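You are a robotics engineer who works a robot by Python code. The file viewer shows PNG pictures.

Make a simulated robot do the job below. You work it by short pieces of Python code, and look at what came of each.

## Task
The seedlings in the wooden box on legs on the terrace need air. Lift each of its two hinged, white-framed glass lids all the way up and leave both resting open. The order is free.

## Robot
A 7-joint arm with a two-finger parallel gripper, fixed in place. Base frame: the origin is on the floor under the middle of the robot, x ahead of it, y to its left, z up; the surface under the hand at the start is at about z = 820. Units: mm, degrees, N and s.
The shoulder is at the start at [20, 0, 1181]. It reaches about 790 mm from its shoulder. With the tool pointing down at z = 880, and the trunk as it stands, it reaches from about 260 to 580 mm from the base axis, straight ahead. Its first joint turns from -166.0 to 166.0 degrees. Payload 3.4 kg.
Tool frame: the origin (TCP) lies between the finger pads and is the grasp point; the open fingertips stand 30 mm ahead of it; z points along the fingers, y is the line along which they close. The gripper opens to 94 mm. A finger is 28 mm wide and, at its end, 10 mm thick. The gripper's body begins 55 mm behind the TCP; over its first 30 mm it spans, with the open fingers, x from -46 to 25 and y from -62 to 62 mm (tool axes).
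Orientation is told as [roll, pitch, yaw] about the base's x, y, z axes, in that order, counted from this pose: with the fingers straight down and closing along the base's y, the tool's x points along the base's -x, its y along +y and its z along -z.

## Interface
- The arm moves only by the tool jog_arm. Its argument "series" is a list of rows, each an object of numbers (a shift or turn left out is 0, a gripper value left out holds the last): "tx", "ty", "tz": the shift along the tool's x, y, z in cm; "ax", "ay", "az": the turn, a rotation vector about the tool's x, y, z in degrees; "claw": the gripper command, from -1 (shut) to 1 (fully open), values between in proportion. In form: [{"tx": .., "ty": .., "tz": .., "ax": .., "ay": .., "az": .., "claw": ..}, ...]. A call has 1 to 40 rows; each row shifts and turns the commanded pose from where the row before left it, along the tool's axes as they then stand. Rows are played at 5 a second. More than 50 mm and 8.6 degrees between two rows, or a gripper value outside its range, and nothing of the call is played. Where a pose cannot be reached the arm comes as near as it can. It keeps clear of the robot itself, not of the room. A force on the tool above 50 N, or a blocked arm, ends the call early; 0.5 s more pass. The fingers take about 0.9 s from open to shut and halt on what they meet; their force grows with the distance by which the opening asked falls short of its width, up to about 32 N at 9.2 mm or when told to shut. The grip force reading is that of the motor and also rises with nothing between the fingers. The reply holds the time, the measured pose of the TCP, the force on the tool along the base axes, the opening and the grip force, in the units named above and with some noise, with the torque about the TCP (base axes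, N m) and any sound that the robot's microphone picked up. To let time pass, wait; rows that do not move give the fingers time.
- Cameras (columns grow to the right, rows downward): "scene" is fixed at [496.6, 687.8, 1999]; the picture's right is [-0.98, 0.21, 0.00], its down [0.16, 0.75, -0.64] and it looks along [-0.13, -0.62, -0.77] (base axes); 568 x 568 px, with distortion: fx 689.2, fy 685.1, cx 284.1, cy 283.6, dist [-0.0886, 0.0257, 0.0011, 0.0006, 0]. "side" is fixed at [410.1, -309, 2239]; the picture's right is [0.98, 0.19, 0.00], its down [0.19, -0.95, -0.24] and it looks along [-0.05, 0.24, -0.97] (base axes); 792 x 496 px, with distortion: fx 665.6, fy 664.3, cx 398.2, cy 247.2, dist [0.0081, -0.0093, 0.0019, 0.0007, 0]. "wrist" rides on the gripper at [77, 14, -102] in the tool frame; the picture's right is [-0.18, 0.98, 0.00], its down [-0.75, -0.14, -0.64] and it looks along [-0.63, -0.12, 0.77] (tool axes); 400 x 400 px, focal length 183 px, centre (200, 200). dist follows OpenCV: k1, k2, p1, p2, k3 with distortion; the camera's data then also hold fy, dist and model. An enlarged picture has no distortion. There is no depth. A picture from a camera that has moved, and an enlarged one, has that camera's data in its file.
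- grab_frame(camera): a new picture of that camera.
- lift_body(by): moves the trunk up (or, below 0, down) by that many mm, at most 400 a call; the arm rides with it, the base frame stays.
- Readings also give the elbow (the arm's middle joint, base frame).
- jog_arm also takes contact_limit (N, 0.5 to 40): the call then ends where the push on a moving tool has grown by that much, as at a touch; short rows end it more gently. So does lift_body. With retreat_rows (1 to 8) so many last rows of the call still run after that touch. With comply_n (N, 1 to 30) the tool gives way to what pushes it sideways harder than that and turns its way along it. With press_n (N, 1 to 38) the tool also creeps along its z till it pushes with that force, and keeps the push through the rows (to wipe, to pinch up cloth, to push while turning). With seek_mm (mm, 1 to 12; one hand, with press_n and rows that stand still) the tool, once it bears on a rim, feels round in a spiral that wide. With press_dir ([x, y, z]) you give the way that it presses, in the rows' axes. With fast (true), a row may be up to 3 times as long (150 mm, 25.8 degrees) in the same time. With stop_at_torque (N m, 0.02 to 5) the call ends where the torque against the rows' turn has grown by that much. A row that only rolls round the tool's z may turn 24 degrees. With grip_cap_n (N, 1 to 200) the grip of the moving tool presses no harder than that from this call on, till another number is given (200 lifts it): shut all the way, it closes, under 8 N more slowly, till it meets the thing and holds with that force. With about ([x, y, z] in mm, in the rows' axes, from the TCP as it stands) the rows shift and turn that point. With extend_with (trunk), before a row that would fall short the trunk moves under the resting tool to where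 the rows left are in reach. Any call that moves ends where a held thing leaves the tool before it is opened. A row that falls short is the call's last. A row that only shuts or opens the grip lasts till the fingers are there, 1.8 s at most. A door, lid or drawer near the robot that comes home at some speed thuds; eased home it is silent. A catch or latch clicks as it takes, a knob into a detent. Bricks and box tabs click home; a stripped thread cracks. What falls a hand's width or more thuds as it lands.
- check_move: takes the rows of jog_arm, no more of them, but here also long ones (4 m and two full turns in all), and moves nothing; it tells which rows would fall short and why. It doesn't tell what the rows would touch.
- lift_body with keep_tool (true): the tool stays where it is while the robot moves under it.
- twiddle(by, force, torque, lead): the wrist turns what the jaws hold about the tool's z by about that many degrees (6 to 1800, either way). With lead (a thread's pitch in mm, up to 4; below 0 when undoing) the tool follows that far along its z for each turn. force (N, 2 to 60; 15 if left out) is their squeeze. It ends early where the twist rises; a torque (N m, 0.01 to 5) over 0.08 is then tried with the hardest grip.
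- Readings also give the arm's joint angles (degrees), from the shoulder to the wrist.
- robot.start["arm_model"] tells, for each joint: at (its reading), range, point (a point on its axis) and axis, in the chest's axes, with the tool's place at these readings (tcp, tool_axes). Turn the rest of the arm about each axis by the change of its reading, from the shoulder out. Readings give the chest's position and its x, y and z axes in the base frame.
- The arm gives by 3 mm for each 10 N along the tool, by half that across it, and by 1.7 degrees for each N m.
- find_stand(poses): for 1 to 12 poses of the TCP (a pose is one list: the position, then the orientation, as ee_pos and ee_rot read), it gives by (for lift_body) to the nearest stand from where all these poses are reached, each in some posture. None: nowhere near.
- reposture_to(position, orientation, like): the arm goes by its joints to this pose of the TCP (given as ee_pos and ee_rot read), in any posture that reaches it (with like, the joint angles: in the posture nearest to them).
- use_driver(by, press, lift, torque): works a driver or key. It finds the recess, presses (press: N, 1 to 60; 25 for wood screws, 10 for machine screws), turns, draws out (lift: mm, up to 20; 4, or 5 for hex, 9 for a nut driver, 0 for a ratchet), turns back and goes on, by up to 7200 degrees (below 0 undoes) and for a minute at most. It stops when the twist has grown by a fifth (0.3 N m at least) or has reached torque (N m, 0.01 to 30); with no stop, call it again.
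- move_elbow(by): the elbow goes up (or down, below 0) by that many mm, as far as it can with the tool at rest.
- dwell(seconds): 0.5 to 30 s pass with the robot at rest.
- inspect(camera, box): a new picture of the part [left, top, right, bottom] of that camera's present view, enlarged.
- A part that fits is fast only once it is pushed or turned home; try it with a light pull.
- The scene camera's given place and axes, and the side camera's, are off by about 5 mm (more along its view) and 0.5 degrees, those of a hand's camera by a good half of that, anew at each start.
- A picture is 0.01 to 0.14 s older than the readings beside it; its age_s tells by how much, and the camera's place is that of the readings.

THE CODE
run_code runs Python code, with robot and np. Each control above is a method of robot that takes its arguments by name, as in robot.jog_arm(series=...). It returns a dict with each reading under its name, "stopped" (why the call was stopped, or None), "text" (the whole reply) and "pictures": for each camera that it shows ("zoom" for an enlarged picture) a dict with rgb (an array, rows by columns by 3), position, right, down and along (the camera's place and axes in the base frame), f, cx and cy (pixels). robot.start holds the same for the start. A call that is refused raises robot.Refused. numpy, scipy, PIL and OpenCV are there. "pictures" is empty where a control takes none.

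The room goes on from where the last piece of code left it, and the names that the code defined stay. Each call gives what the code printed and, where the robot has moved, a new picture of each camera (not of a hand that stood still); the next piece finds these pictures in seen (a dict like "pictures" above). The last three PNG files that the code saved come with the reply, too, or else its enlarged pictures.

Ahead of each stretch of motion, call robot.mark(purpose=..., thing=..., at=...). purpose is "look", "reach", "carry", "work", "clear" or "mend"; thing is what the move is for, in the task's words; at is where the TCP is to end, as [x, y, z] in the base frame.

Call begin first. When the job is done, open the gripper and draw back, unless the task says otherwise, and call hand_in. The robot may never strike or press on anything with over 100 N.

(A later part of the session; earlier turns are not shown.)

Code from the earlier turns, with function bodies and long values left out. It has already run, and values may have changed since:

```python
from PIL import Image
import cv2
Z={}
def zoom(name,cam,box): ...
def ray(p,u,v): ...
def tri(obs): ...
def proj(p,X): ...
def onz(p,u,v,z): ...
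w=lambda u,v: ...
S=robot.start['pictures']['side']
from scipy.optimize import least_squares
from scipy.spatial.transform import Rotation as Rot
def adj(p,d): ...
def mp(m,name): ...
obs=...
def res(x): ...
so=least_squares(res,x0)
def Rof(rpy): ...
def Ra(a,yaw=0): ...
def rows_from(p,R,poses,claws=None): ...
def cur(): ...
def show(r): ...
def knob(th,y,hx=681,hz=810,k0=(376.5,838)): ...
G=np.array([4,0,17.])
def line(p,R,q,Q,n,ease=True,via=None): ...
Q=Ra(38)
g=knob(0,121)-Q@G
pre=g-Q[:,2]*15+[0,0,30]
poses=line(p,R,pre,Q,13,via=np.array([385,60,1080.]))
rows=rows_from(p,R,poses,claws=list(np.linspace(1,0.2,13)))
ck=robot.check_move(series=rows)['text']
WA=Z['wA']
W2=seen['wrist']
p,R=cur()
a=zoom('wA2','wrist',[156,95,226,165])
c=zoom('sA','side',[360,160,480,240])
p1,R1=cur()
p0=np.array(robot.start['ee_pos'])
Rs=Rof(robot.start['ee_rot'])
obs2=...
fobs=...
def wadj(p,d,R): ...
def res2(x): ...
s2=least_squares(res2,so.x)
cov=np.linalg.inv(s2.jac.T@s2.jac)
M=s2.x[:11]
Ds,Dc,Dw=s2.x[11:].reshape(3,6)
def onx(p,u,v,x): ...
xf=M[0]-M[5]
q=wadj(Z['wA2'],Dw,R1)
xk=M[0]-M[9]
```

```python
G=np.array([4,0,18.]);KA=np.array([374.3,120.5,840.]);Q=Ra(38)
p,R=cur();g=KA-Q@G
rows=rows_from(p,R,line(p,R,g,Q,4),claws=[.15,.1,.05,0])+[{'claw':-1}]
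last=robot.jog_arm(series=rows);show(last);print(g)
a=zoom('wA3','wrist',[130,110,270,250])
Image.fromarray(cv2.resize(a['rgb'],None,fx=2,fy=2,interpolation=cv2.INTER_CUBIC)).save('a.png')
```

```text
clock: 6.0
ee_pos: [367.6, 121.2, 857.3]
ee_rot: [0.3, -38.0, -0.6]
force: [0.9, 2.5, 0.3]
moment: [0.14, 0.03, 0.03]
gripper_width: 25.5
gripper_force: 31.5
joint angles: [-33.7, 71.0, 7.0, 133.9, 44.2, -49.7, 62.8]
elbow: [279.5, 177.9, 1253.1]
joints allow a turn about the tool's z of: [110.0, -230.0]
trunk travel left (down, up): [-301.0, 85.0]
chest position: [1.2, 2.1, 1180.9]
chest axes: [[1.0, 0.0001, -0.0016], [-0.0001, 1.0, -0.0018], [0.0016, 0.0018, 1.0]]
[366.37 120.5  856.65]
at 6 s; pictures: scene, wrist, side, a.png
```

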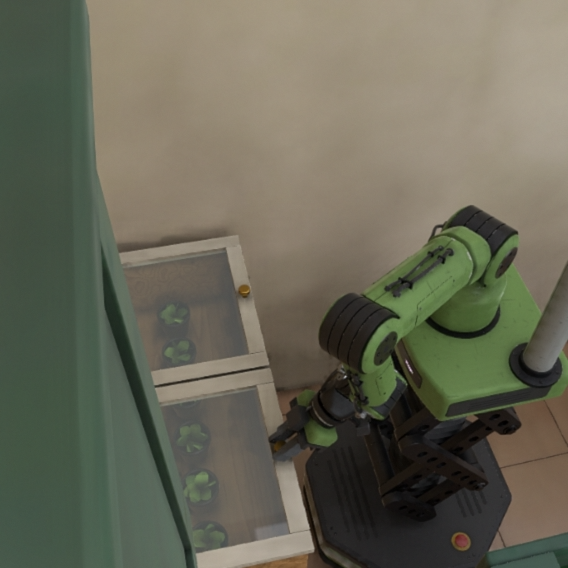

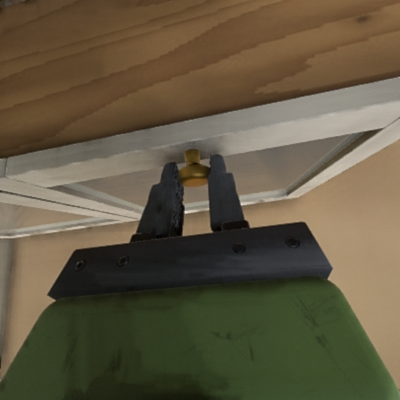

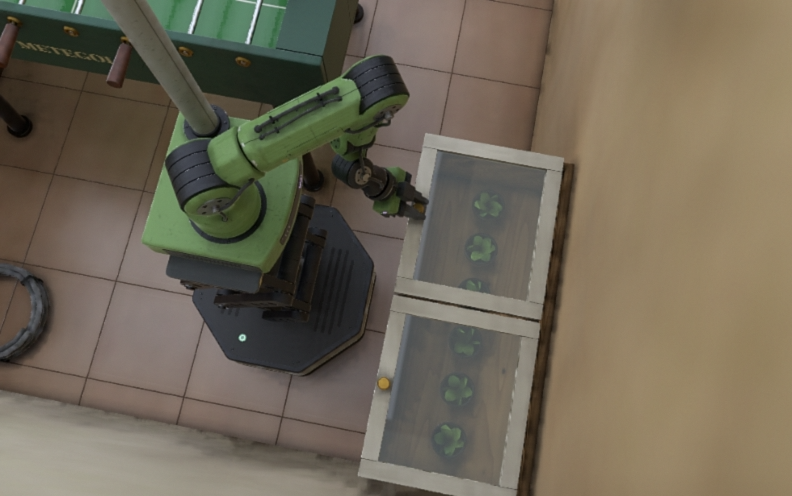

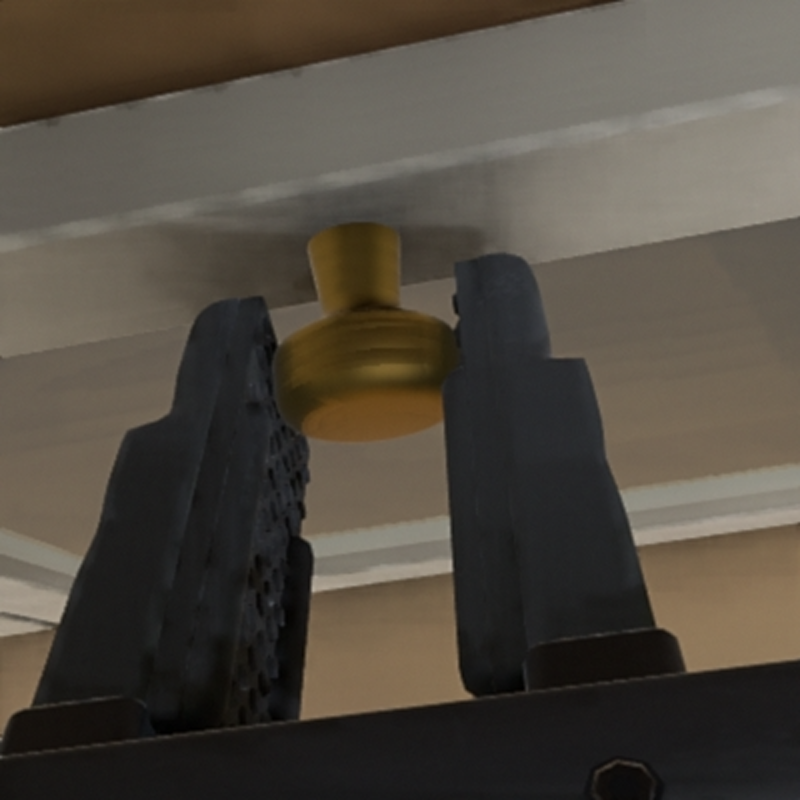

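```python
p,R=cur();Q=Ra(38)
KA0=p+R@G;KA0[1]=121.0
def arc(K0,th,H):
    v=Rot.from_euler('y',th,degrees=True).apply([K0[0]-H[0],0,K0[2]-H[1]]);return np.array([H[0],K0[1],H[1]])+v
H=(677.,812.)
def state(K0,H):
    p,R=cur();k=p+R@G;v=np.array([k[0]-H[0],k[2]-H[1]]);v0=np.array([K0[0]-H[0],K0[2]-H[1]])
    th=np.degrees(np.arctan2(v[1],-v[0])-np.arctan2(v0[1],-v0[0]));u=v/np.linalg.norm(v);t=np.array([u[1],-u[0]]);F=np.array(last['force'])[[0,2]]
    print('knob',k,'theta %.1f dr %.1f Frad %.1f Ftan %.1f'%(th,np.linalg.norm(v)-np.linalg.norm(v0),F@u,F@t));return th
robot.mark(purpose='work',thing='left glass lid',at=[float(v) for v in arc(KA0,80,H)-Q@G])
poses=[(arc(KA0,th,H)-Q@G,Q) for th in(1,3,6,9.5,13,16.5,19.5,22)]
last=robot.jog_arm(series=rows_from(p,R,poses));show(last);state(KA0,H)
a=zoom('wA4','wrist',[130,110,270,250])
Image.fromarray(cv2.resize(a['rgb'],None,fx=2,fy=2,interpolation=cv2.INTER_CUBIC)).save('a.png')
b=zoom('sM2','side',[490,270,590,350]);Image.fromarray(b['rgb']).save('b.png')
```

```text
clock: 8.1
ee_pos: [394.4, 121.5, 965.9]
ee_rot: [0.0, -36.6, 0.5]
force: [-10.1, 2.8, -7.1]
moment: [-0.06, 0.37, -0.01]
gripper_width: 25.5
gripper_force: 31.7
joint angles: [-19.9, 46.3, 16.2, 137.2, 33.1, -32.7, 38.2]
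elbow: [257.7, 94.6, 1377.7]
joints allow a turn about the tool's z of: [130.0, -210.0]
trunk travel left (down, up): [-301.0, 85.0]
chest position: [0.1, 0.8, 1181.2]
chest axes: [[1.0, 0.0001, 0.0001], [-0.0001, 1.0, -0.0018], [-0.0001, 0.0018, 1.0]]
knob [401.92 121.57 949.06] theta 21.1 dr 4.5 Frad 5.9 Ftan -10.9
at 8 s; pictures: scene, wrist, side, a.png, b.png
```

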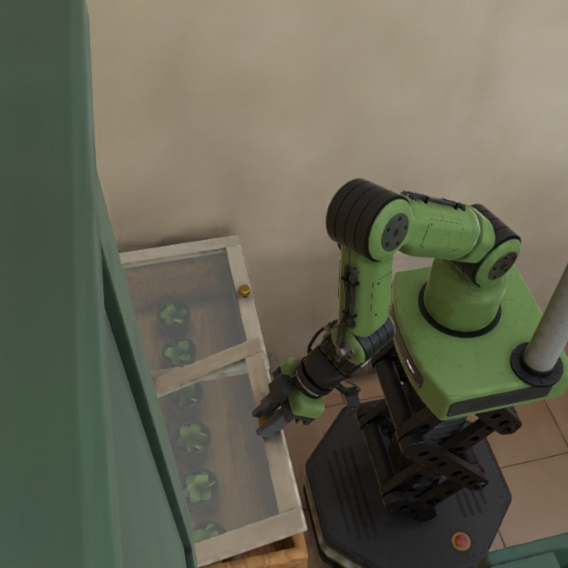

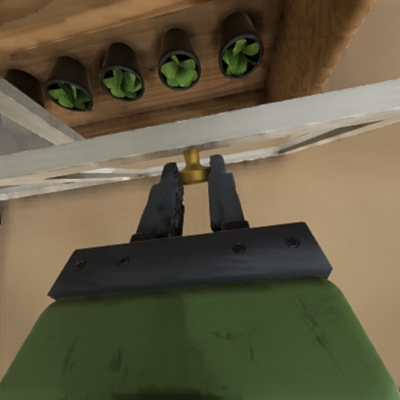

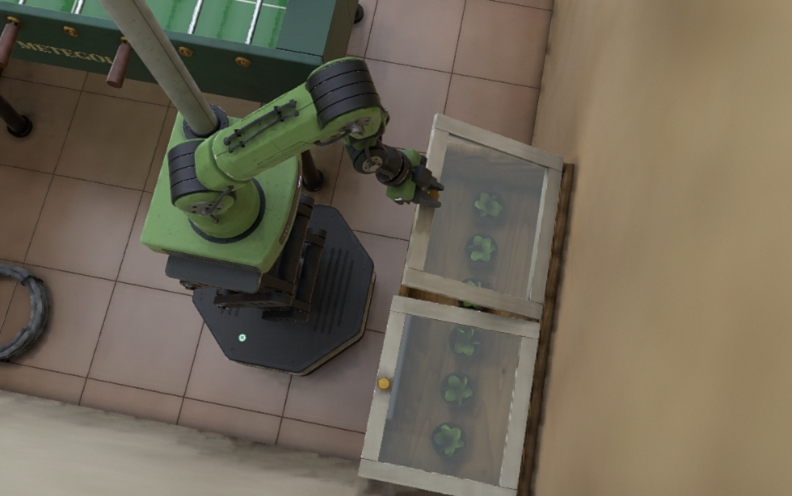

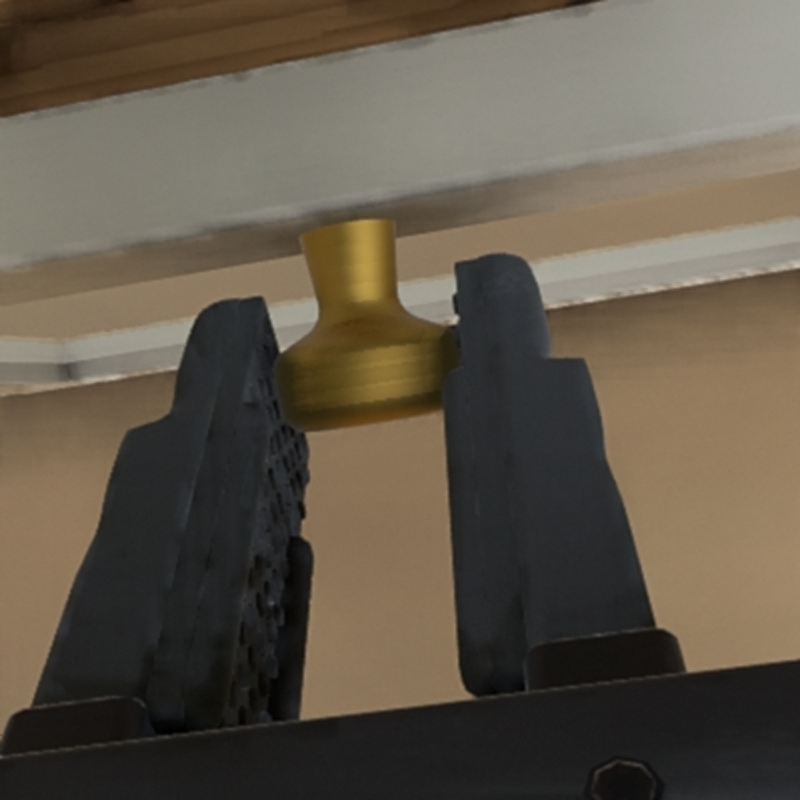

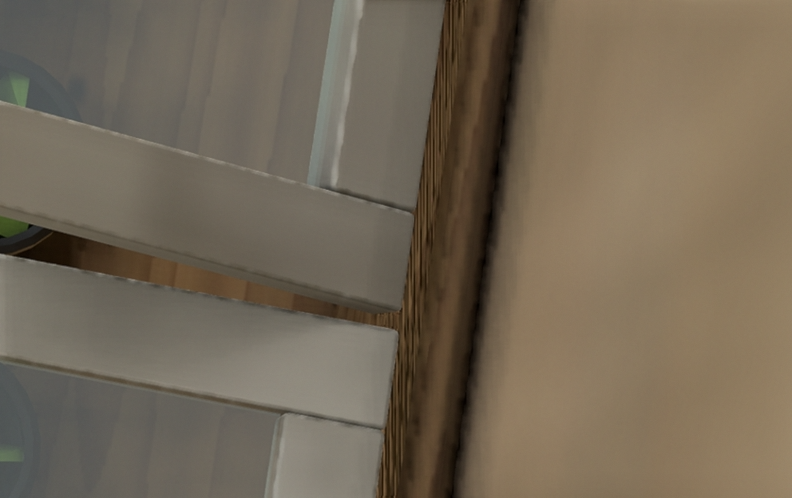

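```python
cmd=(poses[-1][0]+[-.3,-1.1,-.7],Rof([0,-37.8,0.3]))
H=(678.,821.)
def go(poses,claws=None,**kw):
    global cmd,last
    rows=rows_from(*cmd,poses,claws)
    ck=robot.check_move(series=rows)['text']
    if 'every row' not in ck:
        print('NOT PLAYED',ck);return False
    last=robot.jog_arm(series=rows,**kw);show(last);cmd=poses[-1];print('cmd',cmd[0]);return True
go([(arc(KA0,th,H)-Q@G,Q) for th in(24,27,31,35,39,43,47,51,55,59,62)]);state(KA0,H)
a=zoom('wA4','wrist',[130,110,270,250])
Image.fromarray(cv2.resize(a['rgb'],None,fx=2,fy=2,interpolation=cv2.INTER_CUBIC)).save('a.png')
b=zoom('sA2','side',[440,90,640,250]);Image.fromarray(b['rgb']).save('b.png')
```

```text
clock: 10.8
ee_pos: [539.6, 121.6, 1113.6]
ee_rot: [-0.7, -37.2, 0.4]
force: [-9.4, 0.4, 0.4]
moment: [-0.09, 0.29, -0.02]
gripper_width: 25.5
gripper_force: 32.0
joint angles: [-9.7, 34.3, 16.0, 100.1, 21.6, 9.5, 9.3]
elbow: [223.3, 45.1, 1429.2]
joints allow a turn about the tool's z of: [170.0, -190.0]
trunk travel left (down, up): [-301.0, 85.0]
chest position: [0.2, 1.9, 1181.3]
chest axes: [[1.0, 0.0, 0.0003], [0.0, 1.0, -0.001], [-0.0003, 0.001, 1.0]]
cmd [ 545.42  121.   1113.94]
knob [ 547.3   121.43 1096.85] theta 60.9 dr 2.1 Frad 4.4 Ftan -8.3
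at 11 s; pictures: scene, wrist, side, a.png, b.png
```

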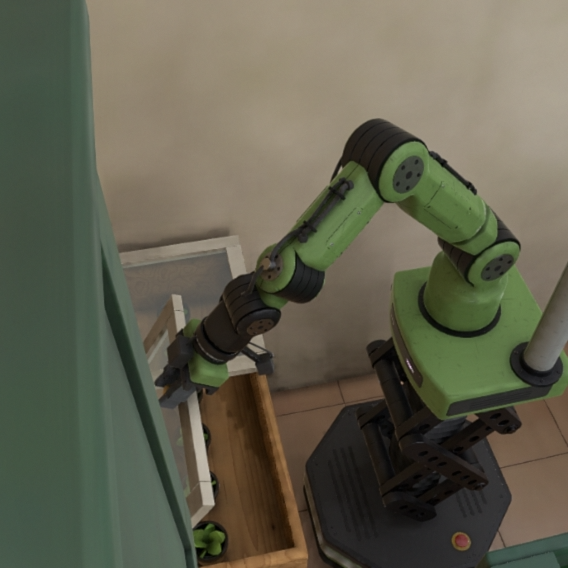

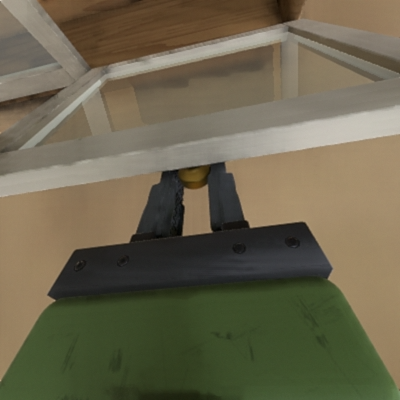

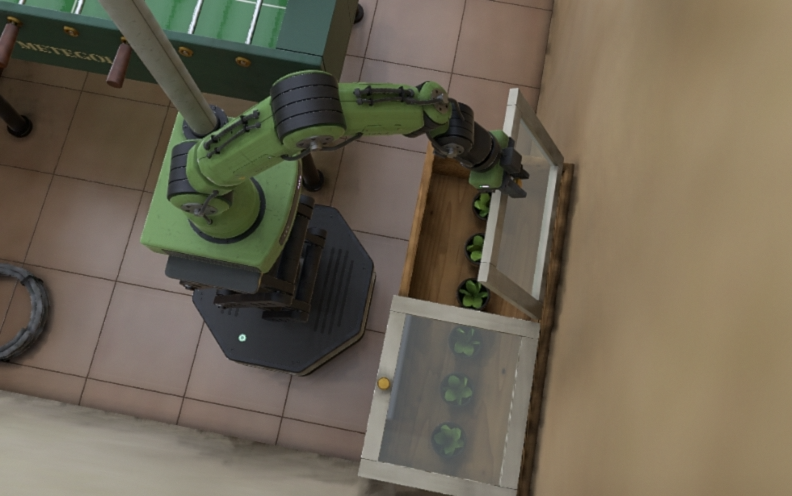

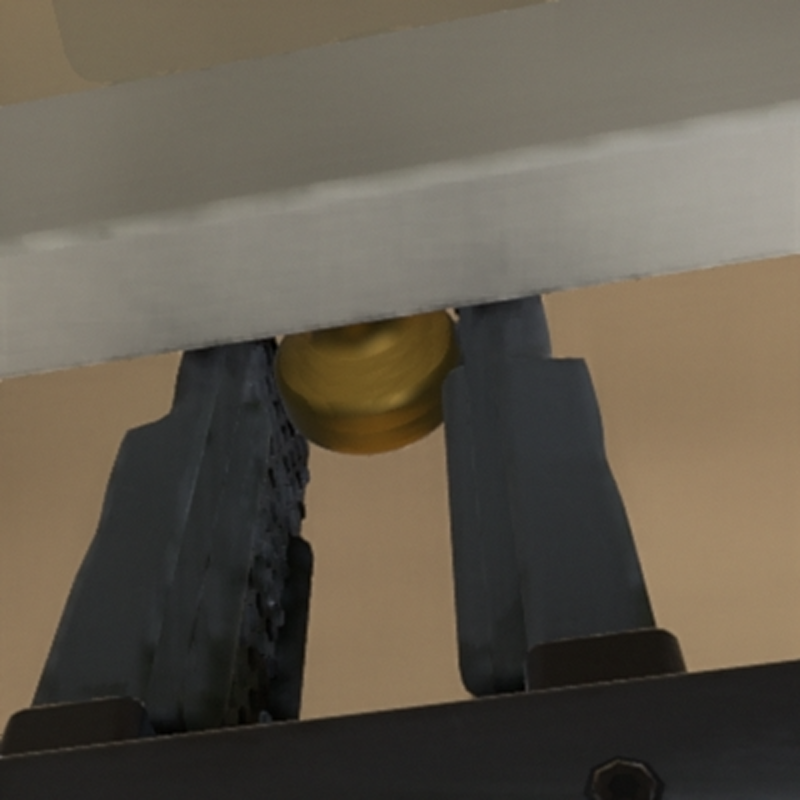

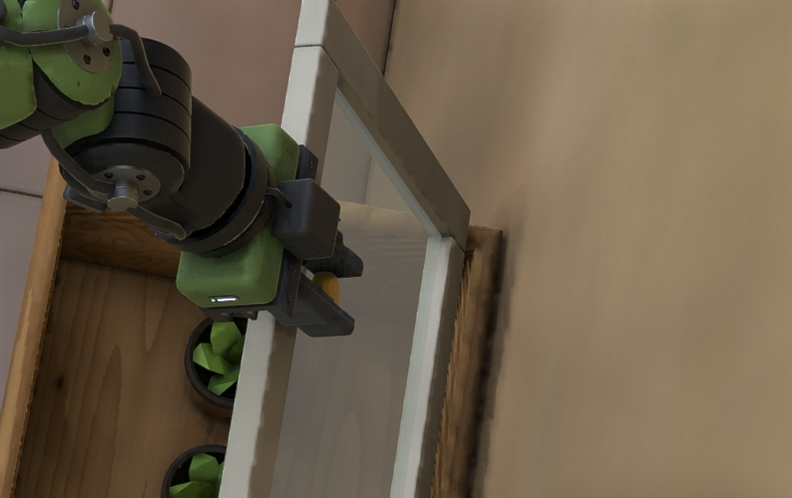

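```python
H=(677.5,822.5)
ths=np.arange(64,85.1,1.5)
poses=[]
for th in ths:
    aa=38+(29-38)*(th-62)/(85-62);poses.append((arc(KA0,th,H)-Ra(aa)@G,Ra(aa)))
ok=go(poses,contact_limit=7);state(KA0,H)
a=zoom('wA4','wrist',[130,110,270,250])
Image.fromarray(cv2.resize(a['rgb'],None,fx=2,fy=2,interpolation=cv2.INTER_CUBIC)).save('a.png')
b=zoom('sA2','side',[470,80,670,240]);Image.fromarray(b['rgb']).save('b.png')
```

```text
clock: 16.2
ee_pos: [660.8, 120.6, 1143.9]
ee_rot: [-0.2, -28.6, 0.1]
force: [-6.1, 0.6, 2.8]
moment: [0.15, 0.16, -0.04]
gripper_width: 25.5
gripper_force: 32.2
joint angles: [-14.1, 61.4, 2.6, 31.6, 17.7, 57.8, -2.7]
elbow: [310.0, 75.0, 1306.7]
joints allow a turn about the tool's z of: [180.0, -210.0]
trunk travel left (down, up): [-301.0, 85.0]
chest position: [0.4, 1.1, 1180.6]
chest axes: [[1.0, 0.0, -0.0005], [0.0, 1.0, -0.0012], [0.0005, 0.0012, 1.0]]
cmd [ 664.04  121.   1142.59]
knob [ 665.9   120.55 1126.18] theta 84.4 dr 1.4 Frad 3.0 Ftan -6.0
at 16 s; pictures: scene, wrist, side, a.png, b.png
```

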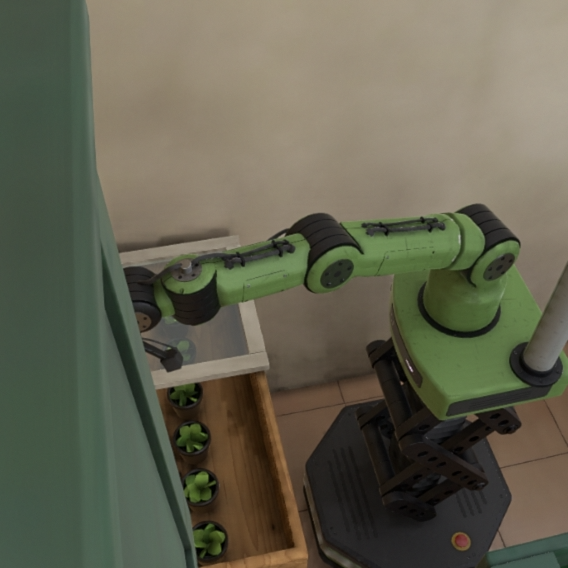

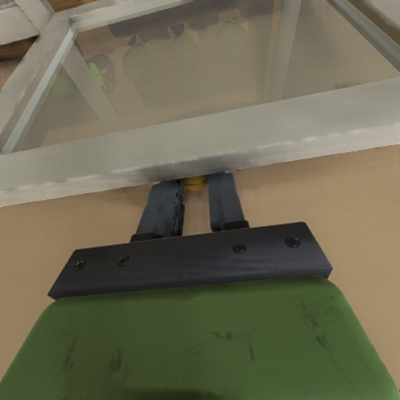

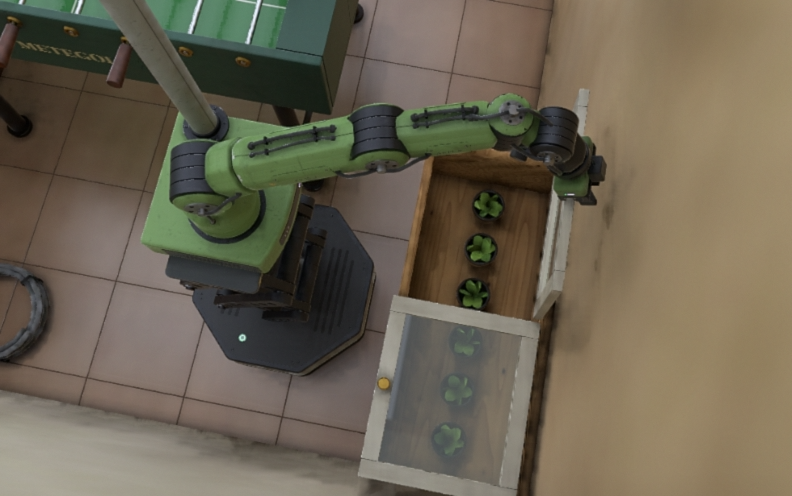

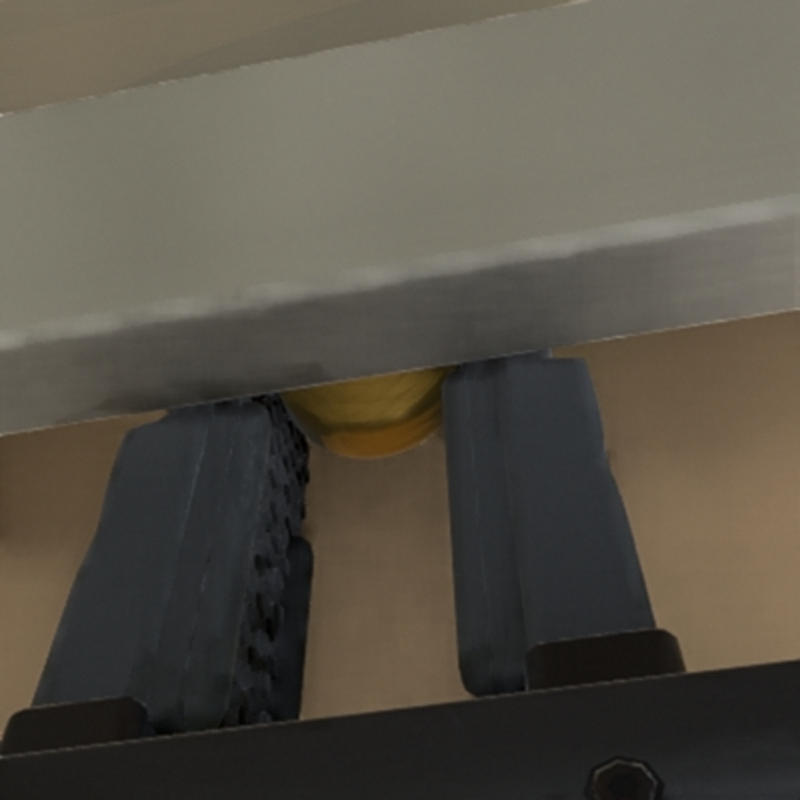

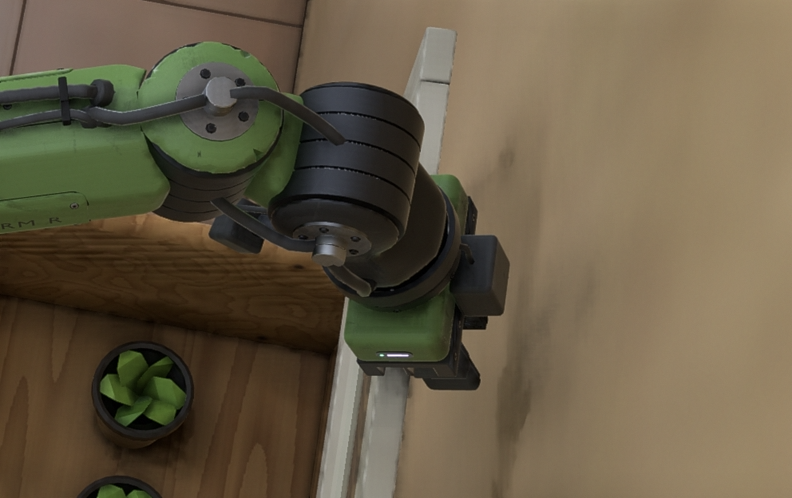

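```python
for the,ae in((86,29),(87,29),(88,29),(88.5,28.5),(89,28)):
    poses=[(arc(KA0,th,H)-Ra(aa)@G,Ra(aa)) for th,aa in zip(np.linspace(85,the,5)[1:],np.linspace(29,ae,5)[1:])]
    print(the,poses[-1][0],(poses[-1][0]+poses[-1][1]@[-14,0,30]),robot.check_move(series=rows_from(*cmd,poses))['text'])
q=adj(Z['sA2'],Ds)
def ony(p,u,v,y):
    o,d=ray(p,u,v);return (o+d*(y-o[1])/d[1]).round(1)
print(ony(q,457,30,308),ony(q,427,27,308),onz(q,457,30,1139),onz(q,427,27,1137.5))
b=zoom('sM3','side',[500,255,600,335]);Image.fromarray(b['rgb']).save('b.png')
```

```text
86 [ 669.32  121.   1142.68] [ 696.11  121.   1123.23] every row is in reach
87 [ 674.6   121.   1142.69] [ 701.39  121.   1123.24] every row is in reach
88 [ 679.88  121.   1142.6 ] [ 706.66  121.   1123.15] would fall short: row 4 (row 4: the arm is stretched; short by 4.0 mm and 0.0 degrees; the last pose is in reach with the trunk moved by 50.0 mm; with extend_with the robot looks for a place from which the rows are in reach)
88.5 [ 682.67  121.   1142.57] [ 709.29  121.   1122.88] would fall short: row 3, 4 (row 3: the arm is stretched; short by 6.0 mm and 0.0 degrees; the last pose is in reach with the trunk moved by 50.0 mm; with extend_with the robot looks for a place from which the rows are in reach)
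89 [ 685.46  121.   1142.51] [ 711.91  121.   1122.6 ] would fall short: row 3, 4 (row 3: the arm is stretched; short by 6.0 mm and 0.0 degrees; no clear posture reaches the last pose from here; it does with the tool turned by [19.0, -21.0, 10.0] degrees about the base axes; with extend_with the robot looks for a place from which the rows are in reach)
[ 645.6  308.  1138.9] [ 628.8  308.  1136.4] [ 645.6  308.  1139. ] [ 628.6  307.4 1137.5]
at 16 s; pictures: scene, wrist, side, b.png
```

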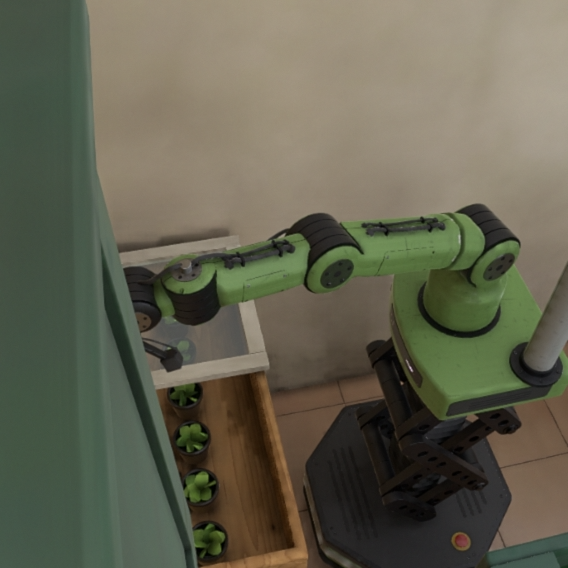

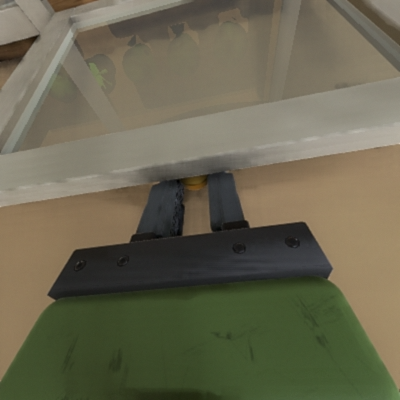

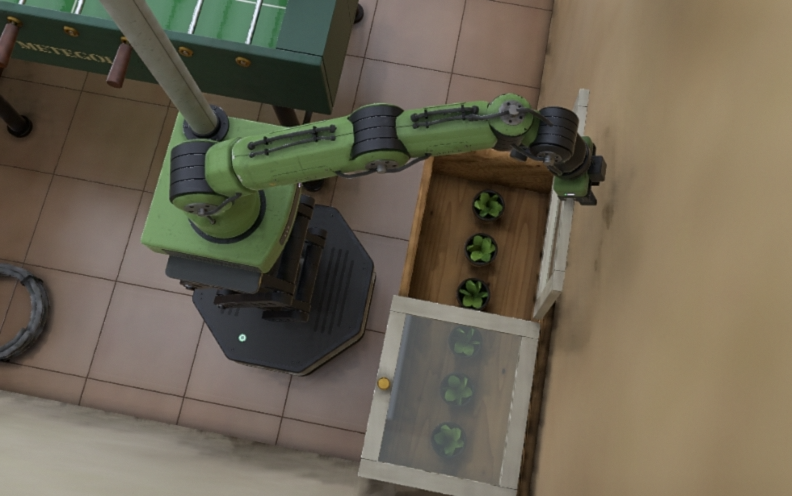

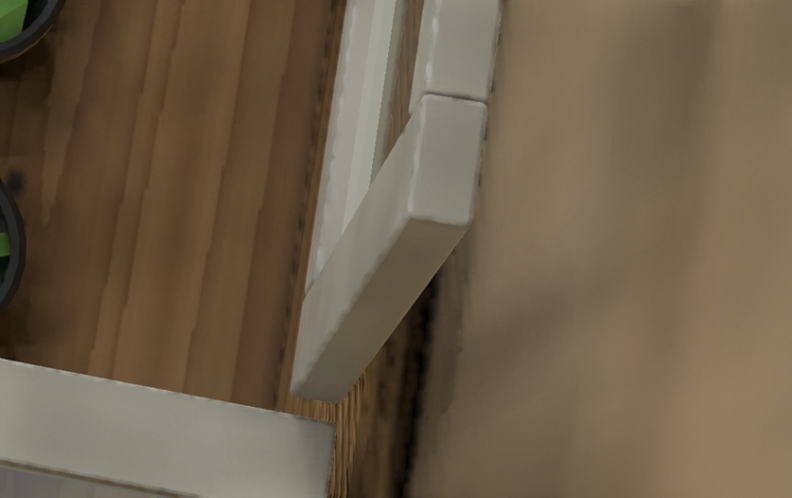

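```python
poses=[(arc(KA0,th,H)-Ra(29)@G,Ra(29)) for th in np.linspace(85,87.3,5)[1:]]
robot.mark(purpose='work',thing='left glass lid',at=[float(v) for v in poses[-1][0]])
ok=go(poses,contact_limit=6);state(KA0,H)
b=zoom('sA3','side',[470,80,670,240]);Image.fromarray(b['rgb']).save('b.png')
```

```text
clock: 17.3
ee_pos: [666.3, 122.2, 1144.9]
ee_rot: [-0.1, -28.5, 0.2]
force: [-4.3, 0.1, 1.3]
moment: [0.13, 0.15, 0.02]
gripper_width: 25.5
gripper_force: 31.9
joint angles: [-14.3, 63.7, 1.1, 26.5, 16.5, 61.0, -2.0]
elbow: [318.3, 75.8, 1292.7]
joints allow a turn about the tool's z of: [180.0, -210.0]
trunk travel left (down, up): [-301.0, 84.0]
chest position: [1.2, 1.5, 1181.5]
chest axes: [[1.0, -0.0001, -0.0012], [0.0001, 1.0, -0.0012], [0.0012, 0.0012, 1.0]]
stopped in row 3: the force on the tool changed by as much as was asked; the commanded pose now lies on the row's line, as far along as the tool got
cmd [ 676.18  121.   1142.67]
knob [ 671.37  122.19 1127.17] theta 85.4 dr 2.2 Frad 1.4 Ftan -4.3
at 17 s; pictures: scene, wrist, side, b.png
```

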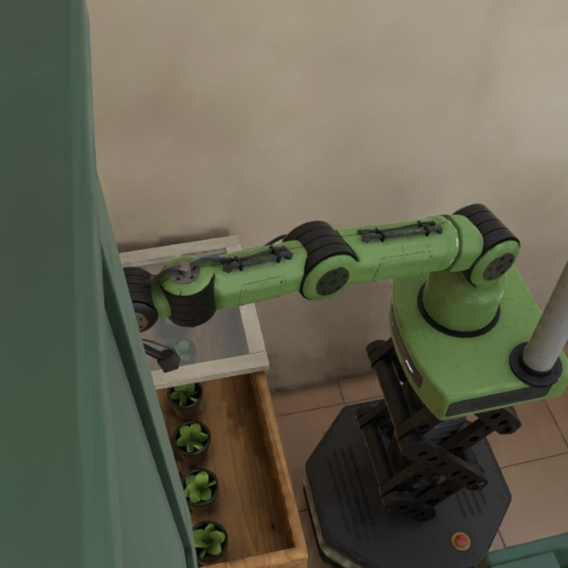

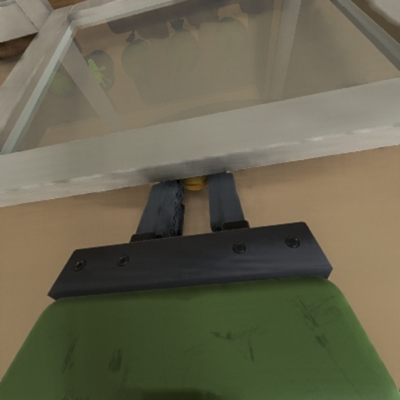

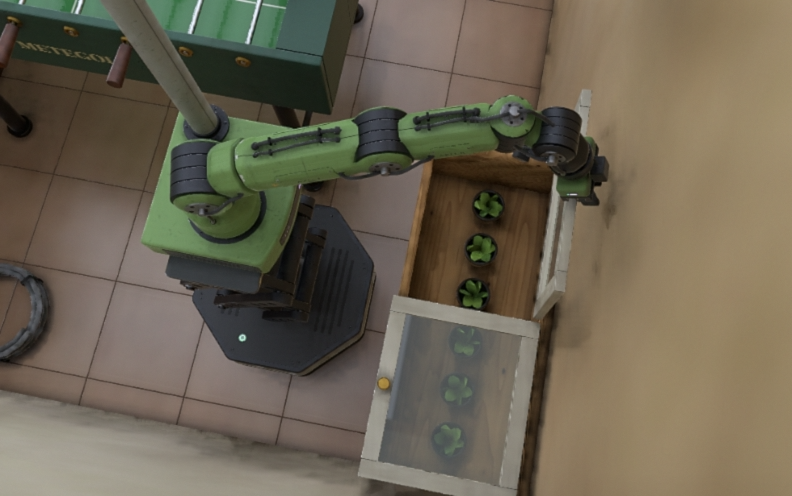

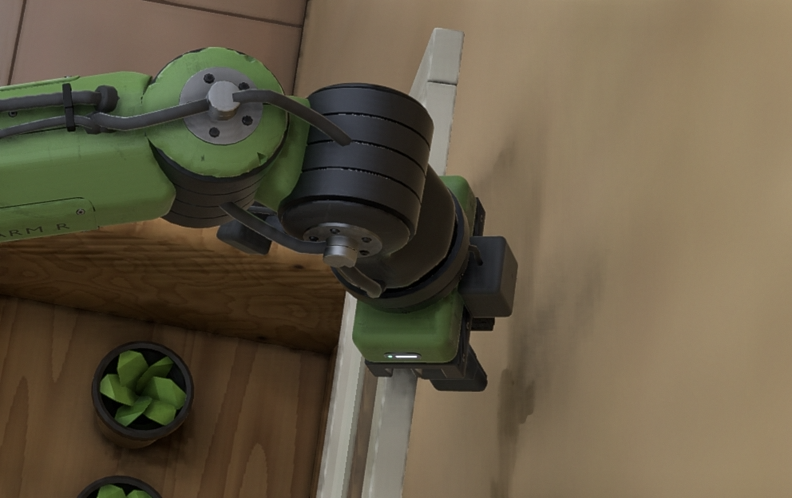

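```python
q=adj(Z['sA3'],Ds);c=onz(q,465,32,1139);print(c,90-np.degrees(np.arcsin((677.7-c[0])/319.7)))
print('wall corner',ony(wadj(W2,Dw,R1),37/2.5,560/2.5,onz(adj(S,Ds),358,460,0)[1]),onz(adj(S,Ds),358,460,0))
p,R=cur()
a=zoom('wA5','wrist',[130,110,270,250]);q=wadj(a,Dw,R)
for nm,(u,v) in(('outer edge',(400,372)),('knob far rim',(372,458))):
    o,d=ray(q,u/2,v/2);o=R.T@(o-p);d=R.T@d
    print(nm,[ (o+d*(z-o[2])/d[2]).round(1) for z in(-4,-2,0,6)])
print('edge by side cam',R.T@(np.array([c[0],p[1],c[2]])-p))
KB=np.array([374.0,-262.5,840.5]);GB=np.array([7,0,19.5])
for aa in(37,38,39,40):
    P=[list(map(float,np.r_[arc(KB,th,H)-Ra(x)@GB,0,-x,0])) for th,x in((0,45),(30,44),(86.2,aa))]
    print(aa,np.array(P[-1]),robot.find_stand(poses=P)['text'])
Image.fromarray(cv2.resize(a['rgb'],None,fx=2,fy=2,interpolation=cv2.INTER_CUBIC)).save('a.png')
```

```text
[ 650.4  307.6 1139. ] 85.10140128139096
wall corner [ 703.6 -485.3  819.7] [ 318.1 -485.3    0. ]
outer edge [array([21.4,  6.4, -4. ]), array([20.2,  6.1, -2. ]), array([18.9,  5.9,  0. ]), array([15.2,  5.2,  6. ])]
knob far rim [array([10.4,  0.9, -4. ]), array([ 8.9,  0.6, -2. ]), array([7.4, 0.3, 0. ]), array([ 3. , -0.8,  6. ])]
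edge by side cam [16.79  0.05 -2.4 ]
37 [ 669.2  -262.5  1146.31    0.    -37.      0.  ] by: None
38 [ 668.86 -262.5  1146.2     0.    -38.      0.  ] by: None
39 [ 668.51 -262.5  1146.09    0.    -39.      0.  ] by: None
40 [ 668.17 -262.5  1145.96    0.    -40.      0.  ] by: None
at 17 s; pictures: scene, wrist, side, a.png
```

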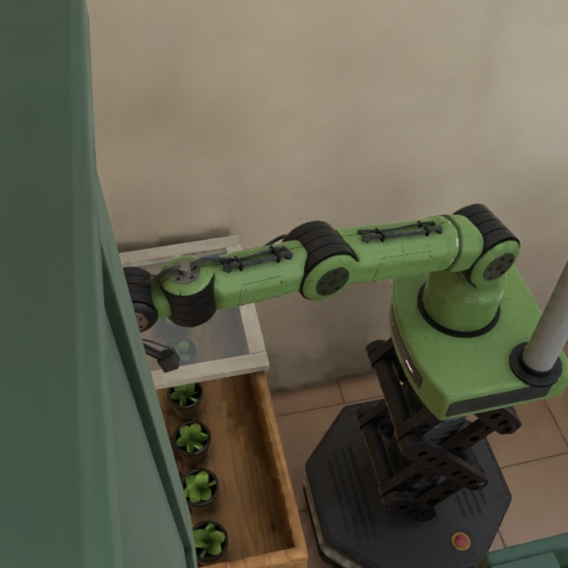

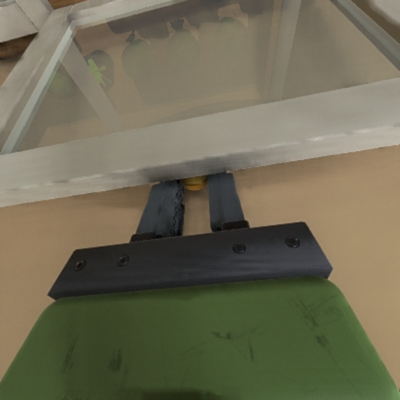

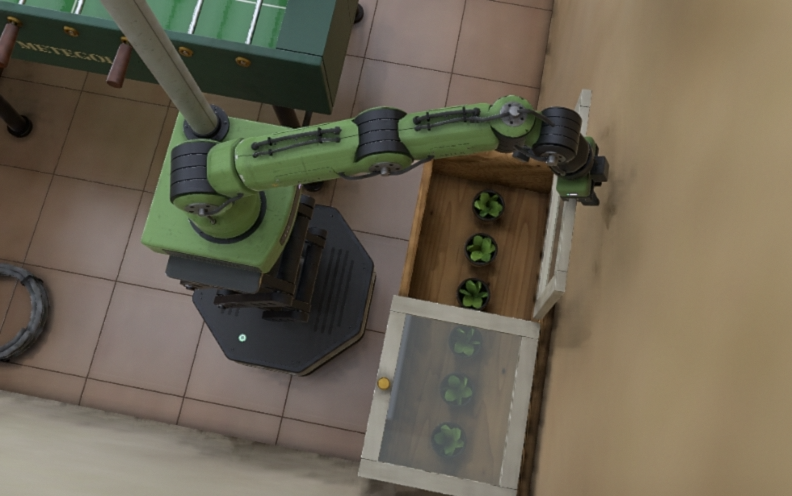

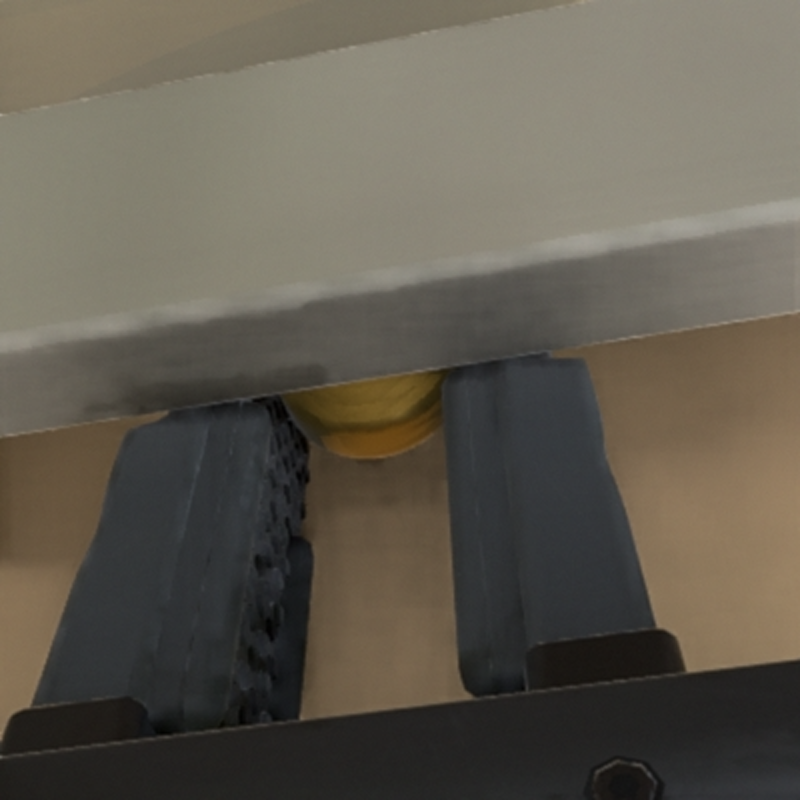

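```python
p,R=cur();cmd=(np.array([p[0],121.,1142.68]),Ra(29))
for aa in(36,38,40,42,44,48):
    x=arc(KB,86.2,H)-Ra(aa)@GB
    print(aa,robot.find_stand(poses=[list(map(float,np.r_[x,0,-aa,0]))])['text'])
    for dz in(0,84):
        poses=[(arc(KB,th,H)-Ra(aa)@GB-[0,0,dz],Ra(aa)) for th in(70,76,80,82,83,84,85,86,87)]
        print('  ',dz,robot.check_move(series=rows_from(*cmd,poses))['text'][:120])
```

```text
36 by: None
   0 would fall short: row 5, 6, 7, 8, 9 (row 5: the arm is stretched; short by 6.0 mm and 0.0 degrees; no clear posture reac
   84 would fall short: row 8, 9 (row 8: the arm is stretched; short by 7.0 mm and 0.0 degrees; no clear posture reaches the l
38 by: None
   0 would fall short: row 6, 7, 8, 9 (row 6: the arm is stretched; short by 4.0 mm and 0.0 degrees; no clear posture reaches
   84 would fall short: row 9 (row 9: the arm is stretched; short by 6.0 mm and 0.0 degrees; no clear posture reaches the last
40 by: None
   0 would fall short: row 8, 9 (row 8: the arm is stretched; short by 7.0 mm and 0.0 degrees; no clear posture reaches the l
   84 every row is in reach
42 by: None
   0 would fall short: row 9 (row 9: the arm is stretched; short by 5.0 mm and 0.0 degrees; the last pose is in reach with th
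   84 every row is in reach
44 by: None
   0 every row is in reach
   84 every row is in reach
48 by: None
   0 every row is in reach
   84 every row is in reach
at 17 s; pictures: scene, wrist, side
```

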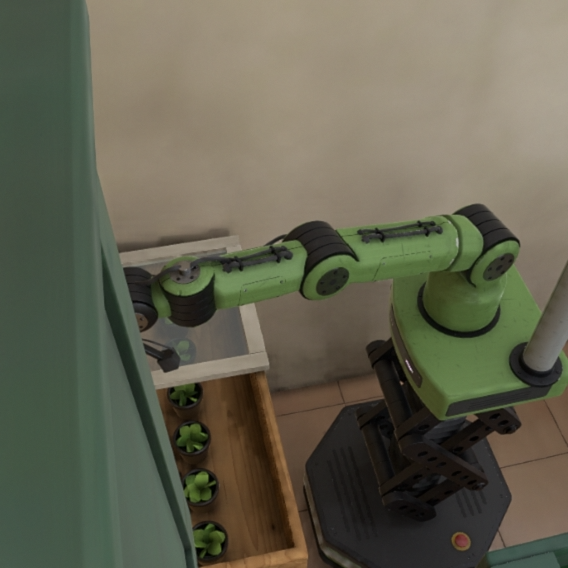

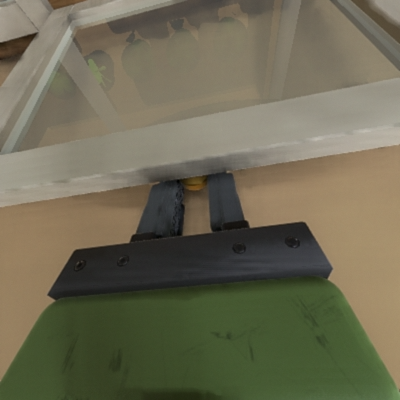

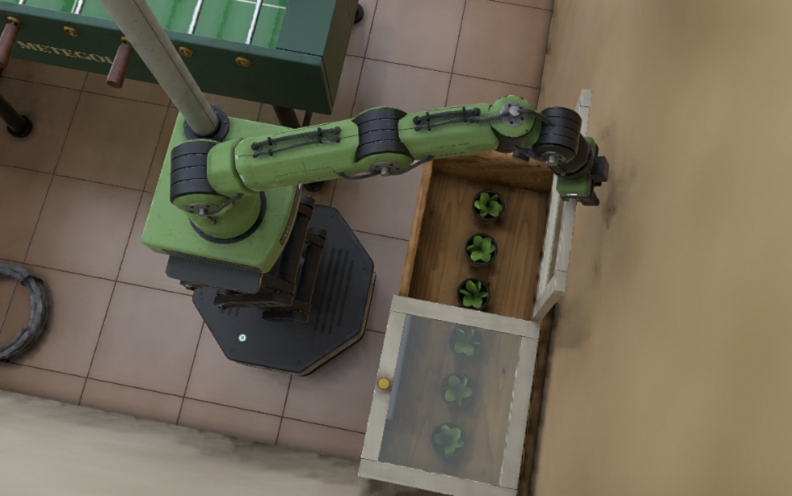

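```python
p,R=cur()
robot.mark(purpose='clear',thing='knob of the left glass lid',at=[float(p[0]),float(p[1]),float(p[2]+84)])
last=robot.jog_arm(series=[{'claw':0.2}]);show(last)
if last['gripper_width']>45 and np.linalg.norm(last['force'])<4:
    last=robot.lift_body(by=84);show(last)
b=zoom('sA4','side',[470,80,670,240]);Image.fromarray(b['rgb']).save('b.png')
```

```text
clock: 19.2
ee_pos: [665.1, 122.9, 1145.4]
ee_rot: [-0.4, -28.3, 0.2]
force: [0.8, 0.1, 0.4]
mean force: [-1.05, -0.38, 0.0]
moment: [0.01, 0.0, -0.01]
gripper_width: 56.3
gripper_force: 0.0
joint angles: [-14.4, 63.9, 0.7, 25.8, 16.2, 61.6, -1.8]
elbow: [315.6, 77.1, 1292.5]
joints allow a turn about the tool's z of: [180.0, -210.0]
trunk travel left (down, up): [-301.0, 84.0]
chest position: [1.5, 1.0, 1181.6]
chest axes: [[1.0, 0.0, -0.0021], [0.0, 1.0, -0.0012], [0.0021, 0.0012, 1.0]]
clock: 20.8
ee_pos: [666.3, 122.9, 1226.2]
ee_rot: [-0.3, -28.2, 0.1]
force: [-0.2, 1.3, -0.4]
moment: [-0.01, -0.01, 0.02]
gripper_width: 56.3
gripper_force: 0.1
joint angles: [-14.5, 64.3, 0.7, 25.4, 16.4, 61.8, -1.9]
elbow: [313.0, 78.7, 1374.6]
trunk travel left (down, up): [-385.0, 0.0]
chest position: [3.2, 1.5, 1265.0]
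chest axes: [[1.0, 0.0, -0.0024], [0.0, 1.0, -0.0012], [0.0024, 0.0012, 1.0]]
at 21 s; pictures: scene, wrist, side, b.png
```

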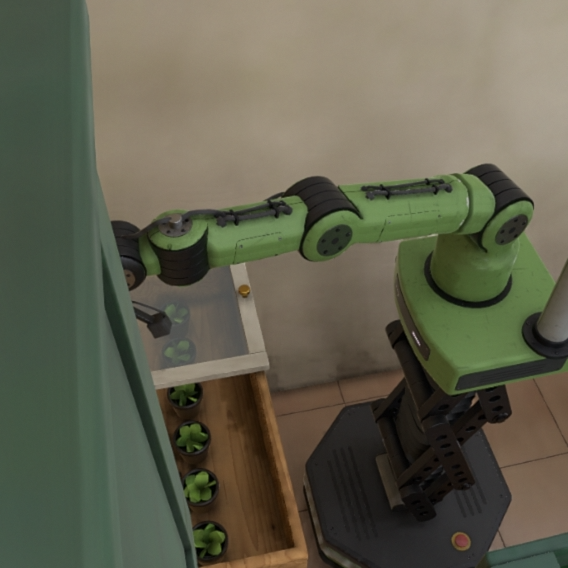

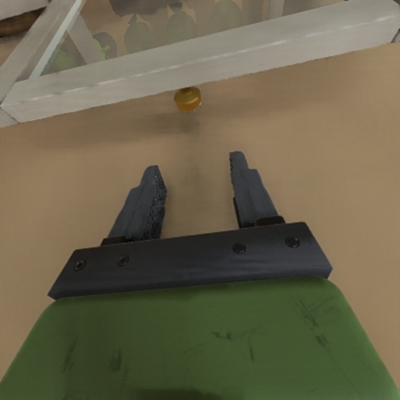

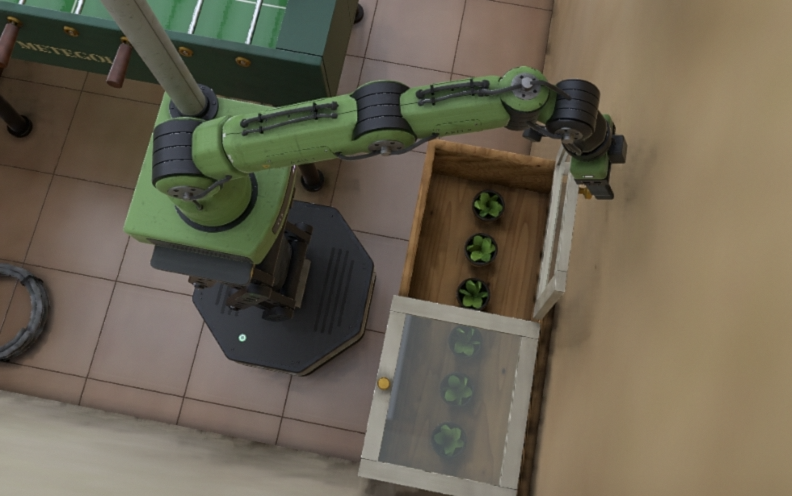

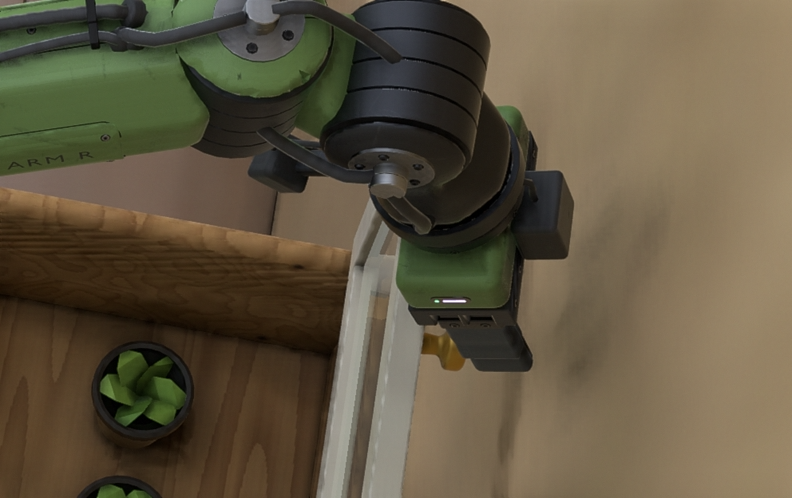

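```python
cmd=(np.array([666.5,122.,1226.5]),Ra(28.7))
GB=np.array([6.5,0,19.]);Q=Ra(40);g=KB-Q@GB;pre=g-Q[:,2]*15+[0,0,30]
poses=line(*cmd,pre,Q,17,via=np.array([480,-130,1215.]))
allp=poses+line(pre,Q,g,Q,2)+[(arc(KB,th,H)-Q@GB,Q) for th in list(range(5,86,5))+[86,87]]
rows=rows_from(*cmd,allp);print(max(np.linalg.norm([r['tx'],r['ty'],r['tz']]) for r in rows))
ck=robot.check_move(series=rows)['text'];print(ck)
print([x[0].round() for x in poses[:6]])
if 'every row' in ck:
    robot.mark(purpose='reach',thing='knob of the right glass lid',at=[float(v) for v in g])
    go(poses)
    a=zoom('wB2','wrist',[156,95,226,165])
    Image.fromarray(cv2.resize(a['rgb'],None,fx=2,fy=2,interpolation=cv2.INTER_CUBIC)).save('a.png')
    p,R=cur();q=wadj(a,Dw,R)
    for n in('knobB','stemB'):print(n,2*proj(q,mp(M,n)))
    q=wadj(Z['wA2'],Dw,R1)
    for n in('knobA','stemA'):print(n,2*proj(q,mp(M,n)))
```

```text
4.498632269097865
every row is in reach
[array([ 654.,  105., 1225.]), array([ 639.,   85., 1223.]), array([ 621.,   61., 1219.]), array([ 600.,   34., 1212.]), array([ 578.,    5., 1202.]), array([ 555.,  -25., 1189.])]
clock: 25.1
ee_pos: [353.4, -264.0, 906.7]
ee_rot: [0.0, -39.4, 0.4]
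force: [-0.5, 0.1, 0.0]
moment: [0.0, 0.0, 0.01]
gripper_width: 56.3
gripper_force: 0.0
joint angles: [62.0, 75.9, 2.9, 110.1, -34.3, -22.6, -70.9]
elbow: [171.5, -284.1, 1311.0]
joints allow a turn about the tool's z of: [260.0, -110.0]
trunk travel left (down, up): [-385.0, 0.0]
chest position: [0.9, -0.3, 1264.1]
chest axes: [[1.0, 0.0, -0.001], [0.0, 1.0, 0.0007], [0.001, -0.0007, 1.0]]
cmd [ 357.12 -262.5   900.72]
knobB [418.81 435.04]
stemB [383.57 143.14]
knobA [401.33 537.39]
stemA [368.11 239.12]
at 25 s; pictures: scene, wrist, side, a.png
```

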